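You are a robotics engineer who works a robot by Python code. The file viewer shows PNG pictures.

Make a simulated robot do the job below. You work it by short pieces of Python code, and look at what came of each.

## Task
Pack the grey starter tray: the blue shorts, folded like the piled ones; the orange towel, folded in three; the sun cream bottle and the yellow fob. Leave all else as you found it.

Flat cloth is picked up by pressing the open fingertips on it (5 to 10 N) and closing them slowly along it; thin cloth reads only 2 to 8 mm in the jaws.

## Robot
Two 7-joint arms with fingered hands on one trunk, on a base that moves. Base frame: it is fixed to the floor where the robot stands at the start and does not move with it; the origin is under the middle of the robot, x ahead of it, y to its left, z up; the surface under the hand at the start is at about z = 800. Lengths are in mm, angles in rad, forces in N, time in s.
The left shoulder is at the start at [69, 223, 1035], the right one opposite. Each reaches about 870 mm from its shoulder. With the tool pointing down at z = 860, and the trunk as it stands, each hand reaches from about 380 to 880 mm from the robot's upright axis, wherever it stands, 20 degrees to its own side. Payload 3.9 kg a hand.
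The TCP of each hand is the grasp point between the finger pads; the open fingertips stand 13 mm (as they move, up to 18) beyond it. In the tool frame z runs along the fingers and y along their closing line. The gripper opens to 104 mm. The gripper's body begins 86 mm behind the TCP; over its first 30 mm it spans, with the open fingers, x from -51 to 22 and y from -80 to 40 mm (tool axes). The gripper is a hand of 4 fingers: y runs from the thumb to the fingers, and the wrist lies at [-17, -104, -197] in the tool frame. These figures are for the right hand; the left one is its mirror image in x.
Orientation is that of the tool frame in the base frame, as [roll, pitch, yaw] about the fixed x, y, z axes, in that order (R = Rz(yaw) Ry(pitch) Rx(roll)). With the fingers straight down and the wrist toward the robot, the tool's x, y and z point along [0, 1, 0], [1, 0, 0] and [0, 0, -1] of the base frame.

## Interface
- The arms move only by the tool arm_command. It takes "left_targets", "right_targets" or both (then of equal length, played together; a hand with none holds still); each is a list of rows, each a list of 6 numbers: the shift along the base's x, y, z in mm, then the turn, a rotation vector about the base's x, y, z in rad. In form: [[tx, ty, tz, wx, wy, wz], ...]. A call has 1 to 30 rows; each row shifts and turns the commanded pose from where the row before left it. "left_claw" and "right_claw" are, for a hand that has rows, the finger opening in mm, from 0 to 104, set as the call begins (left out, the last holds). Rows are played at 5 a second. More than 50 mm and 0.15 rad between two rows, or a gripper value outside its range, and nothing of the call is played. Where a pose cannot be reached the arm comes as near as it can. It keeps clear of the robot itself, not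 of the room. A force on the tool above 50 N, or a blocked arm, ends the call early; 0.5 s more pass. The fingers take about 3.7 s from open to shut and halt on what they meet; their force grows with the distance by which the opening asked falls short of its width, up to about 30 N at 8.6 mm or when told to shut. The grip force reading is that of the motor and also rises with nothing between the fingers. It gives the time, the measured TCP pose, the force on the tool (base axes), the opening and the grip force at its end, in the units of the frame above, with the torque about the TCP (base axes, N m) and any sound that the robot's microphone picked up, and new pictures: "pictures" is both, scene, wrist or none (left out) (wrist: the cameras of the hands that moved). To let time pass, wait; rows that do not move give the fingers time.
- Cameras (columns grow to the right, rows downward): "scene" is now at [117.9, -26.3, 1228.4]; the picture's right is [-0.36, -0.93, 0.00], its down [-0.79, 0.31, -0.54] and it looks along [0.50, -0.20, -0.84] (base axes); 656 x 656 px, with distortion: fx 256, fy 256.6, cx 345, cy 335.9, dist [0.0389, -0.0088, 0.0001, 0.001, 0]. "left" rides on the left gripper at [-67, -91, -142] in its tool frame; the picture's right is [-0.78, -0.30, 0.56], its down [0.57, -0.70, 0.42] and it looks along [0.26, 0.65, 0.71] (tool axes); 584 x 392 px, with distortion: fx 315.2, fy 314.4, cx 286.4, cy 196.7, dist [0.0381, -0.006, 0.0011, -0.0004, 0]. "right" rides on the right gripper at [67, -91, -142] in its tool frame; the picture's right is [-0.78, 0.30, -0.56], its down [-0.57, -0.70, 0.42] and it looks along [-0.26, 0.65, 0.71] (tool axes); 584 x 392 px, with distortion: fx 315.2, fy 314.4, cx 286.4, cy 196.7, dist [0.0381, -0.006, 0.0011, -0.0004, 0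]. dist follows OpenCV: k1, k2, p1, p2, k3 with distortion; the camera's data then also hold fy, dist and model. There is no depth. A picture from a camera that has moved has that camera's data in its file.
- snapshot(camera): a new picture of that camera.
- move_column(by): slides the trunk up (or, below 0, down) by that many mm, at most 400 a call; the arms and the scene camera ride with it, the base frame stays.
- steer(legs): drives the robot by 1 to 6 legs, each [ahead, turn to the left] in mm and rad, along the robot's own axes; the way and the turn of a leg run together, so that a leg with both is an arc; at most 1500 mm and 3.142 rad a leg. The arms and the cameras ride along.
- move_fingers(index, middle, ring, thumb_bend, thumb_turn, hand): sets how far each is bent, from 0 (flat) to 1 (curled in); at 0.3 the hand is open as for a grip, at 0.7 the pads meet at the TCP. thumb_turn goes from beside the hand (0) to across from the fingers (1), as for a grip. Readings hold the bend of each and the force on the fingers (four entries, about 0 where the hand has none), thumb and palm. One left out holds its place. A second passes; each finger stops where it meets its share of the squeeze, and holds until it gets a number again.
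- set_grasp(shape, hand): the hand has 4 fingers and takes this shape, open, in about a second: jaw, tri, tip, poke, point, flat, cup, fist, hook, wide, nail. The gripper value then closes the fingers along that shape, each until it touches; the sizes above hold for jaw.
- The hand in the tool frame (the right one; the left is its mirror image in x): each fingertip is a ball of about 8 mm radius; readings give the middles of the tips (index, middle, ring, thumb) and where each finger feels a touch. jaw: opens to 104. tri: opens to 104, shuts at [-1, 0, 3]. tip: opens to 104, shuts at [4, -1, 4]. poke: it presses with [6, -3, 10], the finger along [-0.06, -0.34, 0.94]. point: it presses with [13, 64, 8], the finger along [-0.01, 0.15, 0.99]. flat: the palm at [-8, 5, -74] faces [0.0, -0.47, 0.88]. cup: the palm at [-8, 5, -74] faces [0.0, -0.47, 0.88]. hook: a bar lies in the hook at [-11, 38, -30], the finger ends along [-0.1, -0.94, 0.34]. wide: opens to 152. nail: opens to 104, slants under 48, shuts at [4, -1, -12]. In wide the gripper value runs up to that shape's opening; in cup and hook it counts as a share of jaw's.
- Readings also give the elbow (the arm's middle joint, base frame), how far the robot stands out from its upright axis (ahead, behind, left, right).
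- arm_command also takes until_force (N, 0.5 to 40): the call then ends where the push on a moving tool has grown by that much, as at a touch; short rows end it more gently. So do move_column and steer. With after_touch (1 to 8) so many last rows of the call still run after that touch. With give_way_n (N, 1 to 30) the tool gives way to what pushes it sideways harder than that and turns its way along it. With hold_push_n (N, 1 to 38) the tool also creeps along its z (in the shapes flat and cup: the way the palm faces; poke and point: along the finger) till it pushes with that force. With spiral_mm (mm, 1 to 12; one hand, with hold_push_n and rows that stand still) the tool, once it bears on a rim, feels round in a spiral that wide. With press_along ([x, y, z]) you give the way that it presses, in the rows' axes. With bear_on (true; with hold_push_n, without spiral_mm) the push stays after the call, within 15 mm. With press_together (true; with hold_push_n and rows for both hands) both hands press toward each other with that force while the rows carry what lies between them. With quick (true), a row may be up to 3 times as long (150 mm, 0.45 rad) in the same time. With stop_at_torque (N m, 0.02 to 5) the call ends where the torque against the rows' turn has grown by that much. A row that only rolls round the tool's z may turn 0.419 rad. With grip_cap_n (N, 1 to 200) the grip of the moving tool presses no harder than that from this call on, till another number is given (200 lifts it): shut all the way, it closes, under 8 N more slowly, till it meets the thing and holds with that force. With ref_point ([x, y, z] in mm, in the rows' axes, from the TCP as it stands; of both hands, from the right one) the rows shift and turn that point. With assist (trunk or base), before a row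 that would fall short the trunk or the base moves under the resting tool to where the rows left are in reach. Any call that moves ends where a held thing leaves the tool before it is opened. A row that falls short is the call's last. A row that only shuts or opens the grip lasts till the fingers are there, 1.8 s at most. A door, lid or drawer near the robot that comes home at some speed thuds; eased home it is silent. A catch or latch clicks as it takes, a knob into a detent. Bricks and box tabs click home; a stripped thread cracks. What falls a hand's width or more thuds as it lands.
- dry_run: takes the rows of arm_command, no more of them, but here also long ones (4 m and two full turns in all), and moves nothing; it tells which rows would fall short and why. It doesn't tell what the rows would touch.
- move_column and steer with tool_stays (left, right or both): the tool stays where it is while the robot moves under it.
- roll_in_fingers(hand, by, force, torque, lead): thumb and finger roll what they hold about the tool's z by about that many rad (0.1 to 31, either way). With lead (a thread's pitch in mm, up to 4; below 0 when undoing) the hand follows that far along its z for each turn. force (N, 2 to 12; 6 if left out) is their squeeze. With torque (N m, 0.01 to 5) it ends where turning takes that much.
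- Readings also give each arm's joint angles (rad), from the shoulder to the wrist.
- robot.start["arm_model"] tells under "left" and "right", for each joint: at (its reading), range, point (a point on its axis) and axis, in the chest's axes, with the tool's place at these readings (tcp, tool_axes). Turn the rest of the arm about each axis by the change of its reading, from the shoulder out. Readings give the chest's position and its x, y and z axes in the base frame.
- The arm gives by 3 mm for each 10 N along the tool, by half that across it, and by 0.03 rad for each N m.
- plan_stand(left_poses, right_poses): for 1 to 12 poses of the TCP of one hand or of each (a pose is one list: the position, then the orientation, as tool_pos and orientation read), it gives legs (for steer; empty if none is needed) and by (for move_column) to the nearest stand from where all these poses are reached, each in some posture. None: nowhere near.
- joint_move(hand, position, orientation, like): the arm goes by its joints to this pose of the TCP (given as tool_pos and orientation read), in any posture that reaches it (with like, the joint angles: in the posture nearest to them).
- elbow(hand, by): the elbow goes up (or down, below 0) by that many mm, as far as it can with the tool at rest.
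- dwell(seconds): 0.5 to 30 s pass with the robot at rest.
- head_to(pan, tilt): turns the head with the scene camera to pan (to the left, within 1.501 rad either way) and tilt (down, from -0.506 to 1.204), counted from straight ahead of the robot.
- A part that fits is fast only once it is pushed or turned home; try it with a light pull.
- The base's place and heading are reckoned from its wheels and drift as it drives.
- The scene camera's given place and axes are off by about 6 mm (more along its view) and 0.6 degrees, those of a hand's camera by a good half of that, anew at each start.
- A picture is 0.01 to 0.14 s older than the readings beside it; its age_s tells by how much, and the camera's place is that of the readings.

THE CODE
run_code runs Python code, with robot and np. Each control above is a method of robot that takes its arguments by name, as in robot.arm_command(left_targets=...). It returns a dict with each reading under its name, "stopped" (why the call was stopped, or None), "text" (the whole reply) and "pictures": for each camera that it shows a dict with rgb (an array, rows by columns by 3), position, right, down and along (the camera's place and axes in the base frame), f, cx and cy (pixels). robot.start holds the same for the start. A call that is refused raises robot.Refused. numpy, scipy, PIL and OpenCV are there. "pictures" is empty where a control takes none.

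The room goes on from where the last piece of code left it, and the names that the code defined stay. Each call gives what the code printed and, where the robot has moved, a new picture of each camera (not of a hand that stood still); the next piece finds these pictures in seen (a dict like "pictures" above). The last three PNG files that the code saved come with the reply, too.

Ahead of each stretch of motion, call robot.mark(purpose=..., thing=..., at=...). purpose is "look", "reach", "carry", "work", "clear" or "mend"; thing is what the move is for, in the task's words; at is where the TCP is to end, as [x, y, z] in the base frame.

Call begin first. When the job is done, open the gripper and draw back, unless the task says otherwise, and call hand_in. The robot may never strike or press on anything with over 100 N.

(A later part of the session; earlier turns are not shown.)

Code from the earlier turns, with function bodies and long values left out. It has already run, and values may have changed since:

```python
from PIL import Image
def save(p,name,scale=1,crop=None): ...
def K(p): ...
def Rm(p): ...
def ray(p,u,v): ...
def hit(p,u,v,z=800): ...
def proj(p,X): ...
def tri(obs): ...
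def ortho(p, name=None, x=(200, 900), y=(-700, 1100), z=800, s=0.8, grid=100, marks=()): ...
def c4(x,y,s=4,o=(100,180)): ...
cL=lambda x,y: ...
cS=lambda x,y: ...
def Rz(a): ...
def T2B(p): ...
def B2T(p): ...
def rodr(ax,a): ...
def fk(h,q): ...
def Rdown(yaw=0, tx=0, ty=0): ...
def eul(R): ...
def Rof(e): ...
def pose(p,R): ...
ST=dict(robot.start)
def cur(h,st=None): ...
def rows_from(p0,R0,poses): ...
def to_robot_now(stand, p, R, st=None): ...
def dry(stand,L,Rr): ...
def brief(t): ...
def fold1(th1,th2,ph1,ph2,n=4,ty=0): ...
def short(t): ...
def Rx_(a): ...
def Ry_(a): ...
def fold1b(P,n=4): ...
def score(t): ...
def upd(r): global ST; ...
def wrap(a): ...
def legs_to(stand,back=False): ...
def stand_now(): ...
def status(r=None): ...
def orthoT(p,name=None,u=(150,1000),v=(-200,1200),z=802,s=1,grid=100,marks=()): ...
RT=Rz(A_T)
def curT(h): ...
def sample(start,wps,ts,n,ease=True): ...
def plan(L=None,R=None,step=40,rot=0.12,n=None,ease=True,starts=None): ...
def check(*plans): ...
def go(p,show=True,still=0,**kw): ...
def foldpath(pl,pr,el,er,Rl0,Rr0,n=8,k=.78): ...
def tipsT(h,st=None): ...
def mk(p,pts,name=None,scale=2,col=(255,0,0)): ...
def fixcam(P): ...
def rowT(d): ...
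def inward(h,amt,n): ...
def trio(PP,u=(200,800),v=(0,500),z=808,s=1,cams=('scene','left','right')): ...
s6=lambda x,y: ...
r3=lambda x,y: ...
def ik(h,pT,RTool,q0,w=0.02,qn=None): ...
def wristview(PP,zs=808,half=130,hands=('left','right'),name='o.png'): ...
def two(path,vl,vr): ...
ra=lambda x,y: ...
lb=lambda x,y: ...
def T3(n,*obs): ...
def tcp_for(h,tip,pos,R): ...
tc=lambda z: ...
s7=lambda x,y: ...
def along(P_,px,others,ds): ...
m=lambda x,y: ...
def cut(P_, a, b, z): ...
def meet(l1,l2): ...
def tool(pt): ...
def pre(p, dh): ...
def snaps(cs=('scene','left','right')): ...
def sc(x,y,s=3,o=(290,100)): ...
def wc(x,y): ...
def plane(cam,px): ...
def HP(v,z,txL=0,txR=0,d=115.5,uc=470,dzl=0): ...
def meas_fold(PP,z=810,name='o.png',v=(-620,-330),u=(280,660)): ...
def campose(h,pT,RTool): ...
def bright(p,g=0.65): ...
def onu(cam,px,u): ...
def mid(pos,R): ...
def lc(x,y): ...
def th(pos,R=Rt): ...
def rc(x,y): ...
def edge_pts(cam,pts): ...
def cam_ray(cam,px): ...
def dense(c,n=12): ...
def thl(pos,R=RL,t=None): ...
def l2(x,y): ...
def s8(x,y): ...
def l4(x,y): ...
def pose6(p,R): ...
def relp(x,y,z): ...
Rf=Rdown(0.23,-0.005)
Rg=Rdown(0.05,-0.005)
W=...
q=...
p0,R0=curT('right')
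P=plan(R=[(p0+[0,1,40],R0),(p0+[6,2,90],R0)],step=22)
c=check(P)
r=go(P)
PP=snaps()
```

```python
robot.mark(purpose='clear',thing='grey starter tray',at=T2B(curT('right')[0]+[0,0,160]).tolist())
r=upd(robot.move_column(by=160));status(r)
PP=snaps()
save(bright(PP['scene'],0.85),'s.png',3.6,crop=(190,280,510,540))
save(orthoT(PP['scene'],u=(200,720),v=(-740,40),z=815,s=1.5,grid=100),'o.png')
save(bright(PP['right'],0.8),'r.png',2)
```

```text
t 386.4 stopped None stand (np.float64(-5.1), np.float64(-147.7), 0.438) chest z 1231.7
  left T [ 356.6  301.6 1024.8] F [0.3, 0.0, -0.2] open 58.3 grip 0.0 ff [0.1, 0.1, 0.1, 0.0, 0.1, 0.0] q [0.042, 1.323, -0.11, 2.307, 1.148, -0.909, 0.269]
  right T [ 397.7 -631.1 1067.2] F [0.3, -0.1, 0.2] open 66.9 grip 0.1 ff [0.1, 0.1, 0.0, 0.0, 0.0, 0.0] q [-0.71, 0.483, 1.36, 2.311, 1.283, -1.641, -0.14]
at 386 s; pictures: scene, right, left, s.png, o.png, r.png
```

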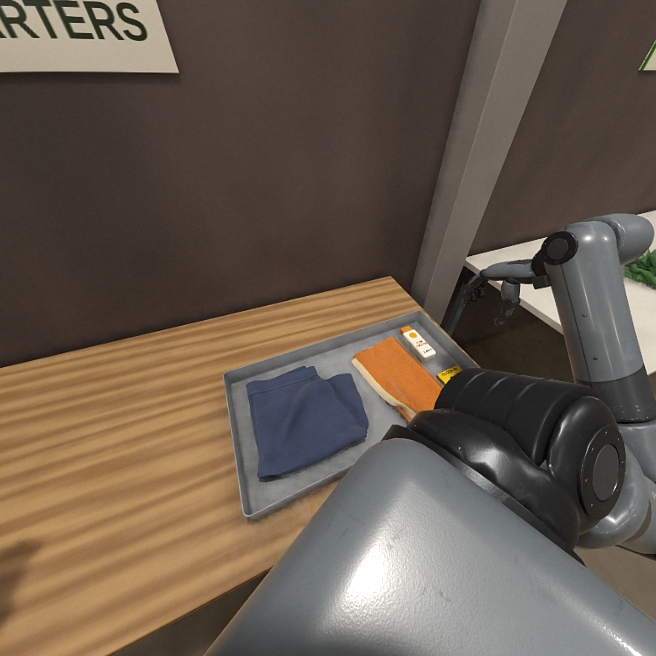

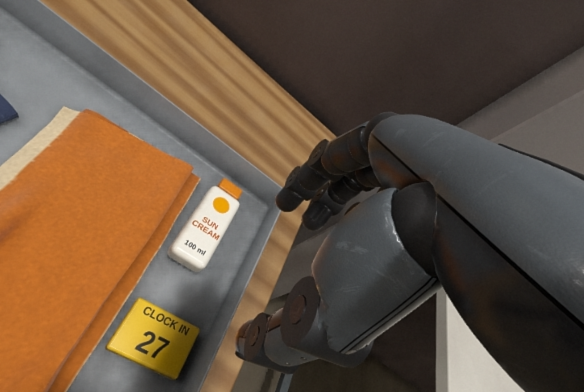

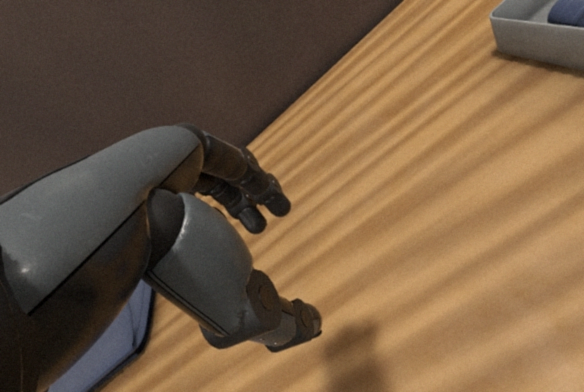

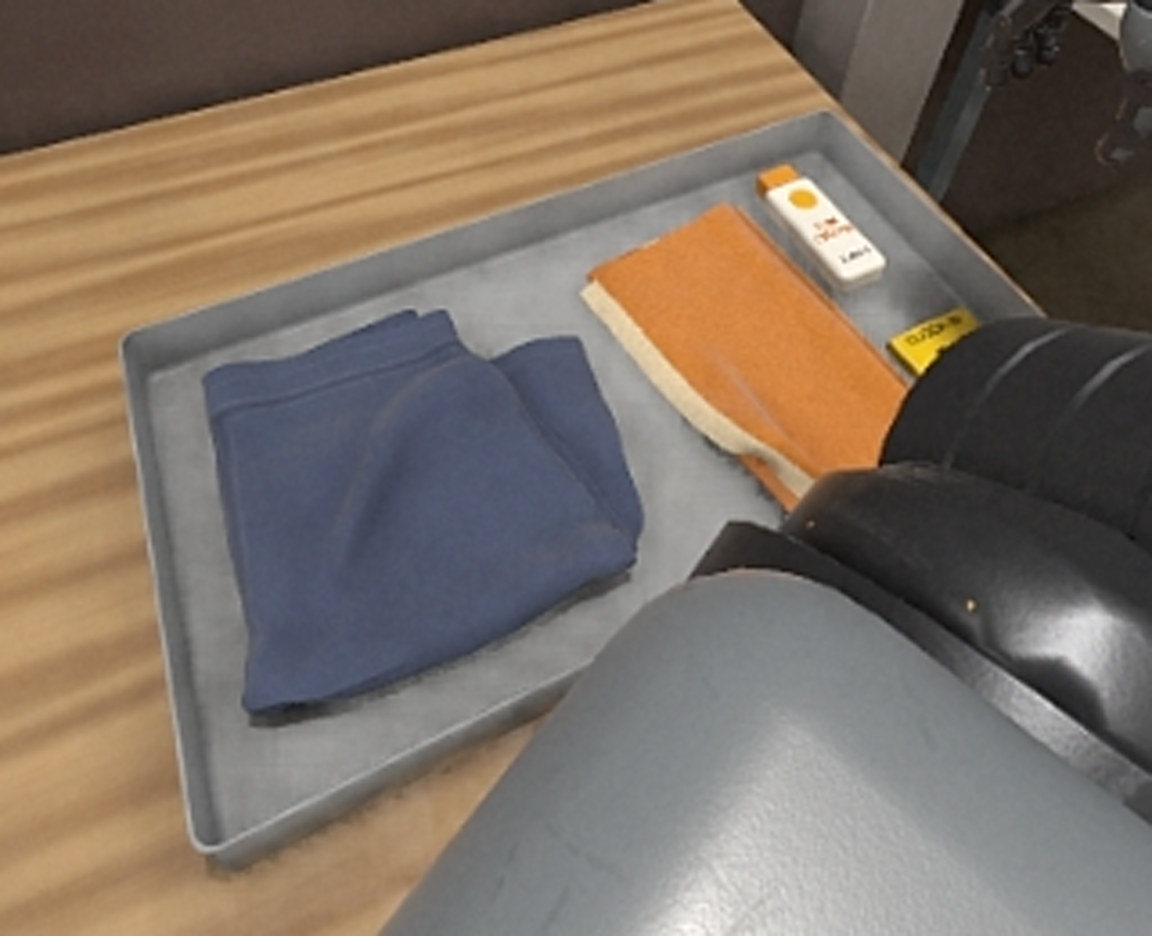

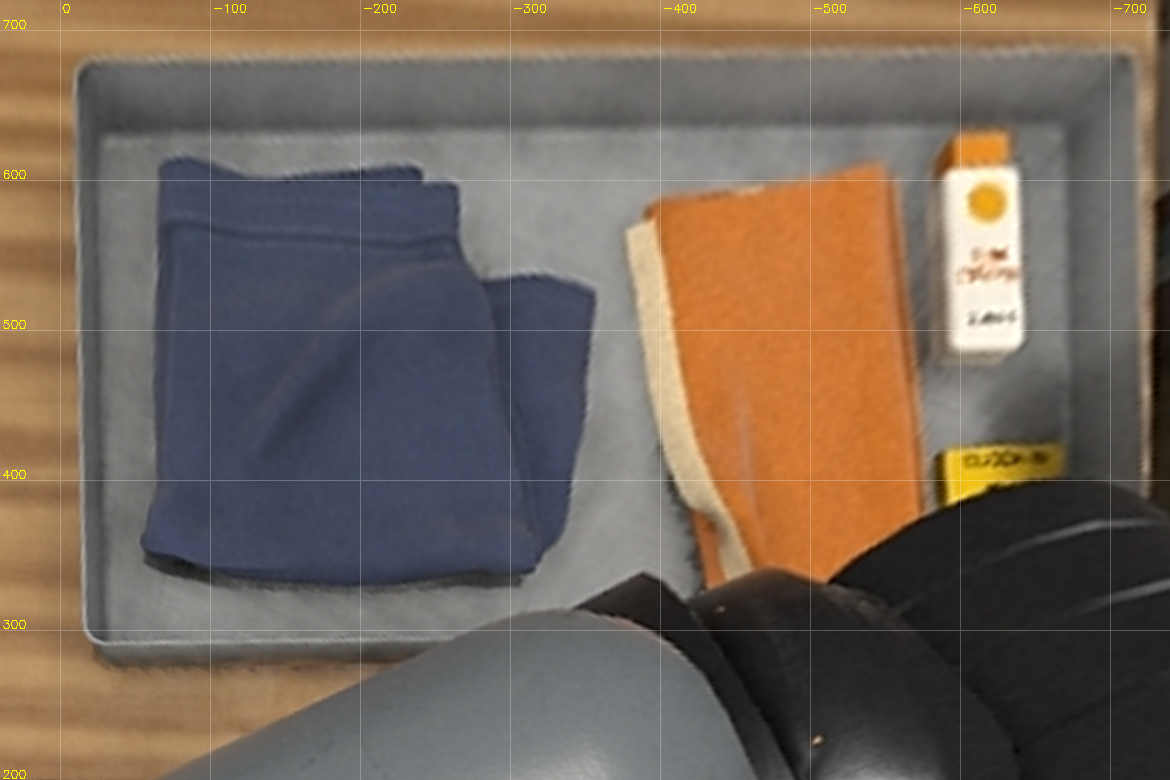

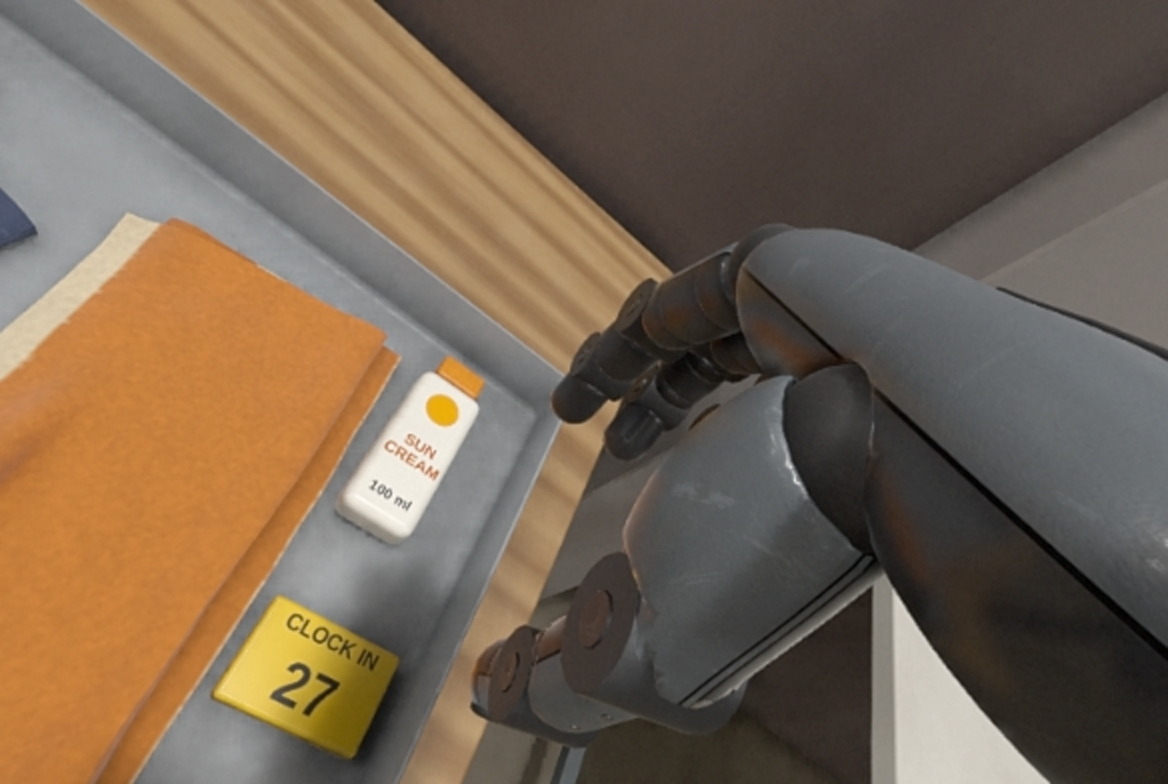

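```python
cands=[]
for k,v in list(globals().items()):
    if isinstance(v,dict) and 'rgb' in v and 'position' in v: cands.append((k,v))
    elif isinstance(v,dict):
        for k2,v2 in v.items():
            if isinstance(v2,dict) and 'rgb' in v2 and 'position' in v2: cands.append((k+'.'+str(k2),v2))
best=[]
for k,p in cands:
    if p['rgb'].shape[0]!=656: continue
    px=proj(p,[RT@np.array([650,950,830.])])[0]
    d=RT@np.array([650,950,830.])-np.array(p['position'])
    if d@np.array(p['along'])>0 and 60<px[0]<600 and 60<px[1]<600: best.append((round(float(np.linalg.norm(d))),k,np.round(px)))
print(sorted(best,key=lambda x:x[0])[:8])
D=dict(cands)
if best:
    k=sorted(best,key=lambda x:x[0])[0][1]
    a=orthoT(D[k],u=(400,920),v=(680,1200),z=835,s=1.3,grid=100)
    b=orthoT(PP['scene'],u=(200,720),v=(-460,60),z=820,s=1.3,grid=100)
    Image.fromarray(np.hstack([a,b])).save('o.png')
```

```text
[(900, 'S3', array([131., 289.])), (902, 'PPA.scene', array([131., 290.])), (1067, 'SB', array([ 90., 266.])), (1129, 'S2', array([431., 287.])), (1139, 'S1', array([168., 182.])), (1413, 'P2.scene', array([ 64., 322.])), (1414, 'S_', array([ 64., 322.])), (1414, 'PH.scene', array([ 64., 322.]))]
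at 386 s; pictures: o.png
```

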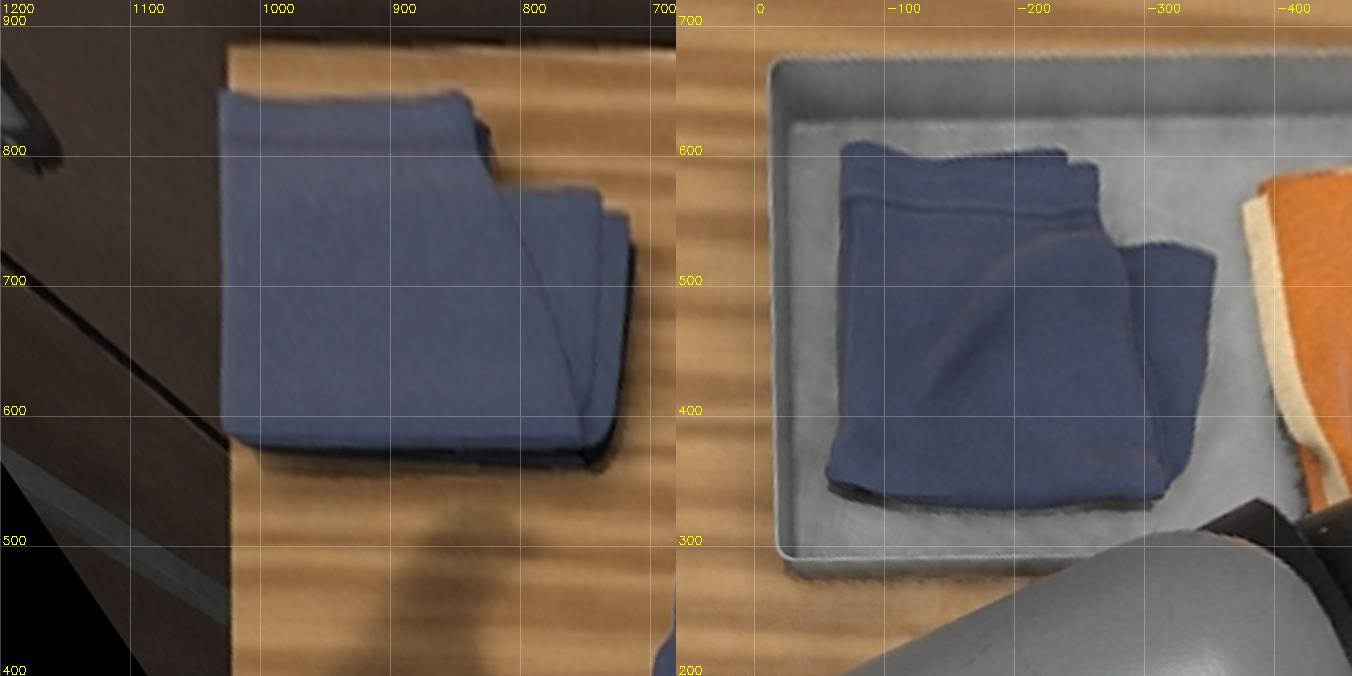

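Request:
hand_in()

```text
Handed in.
```

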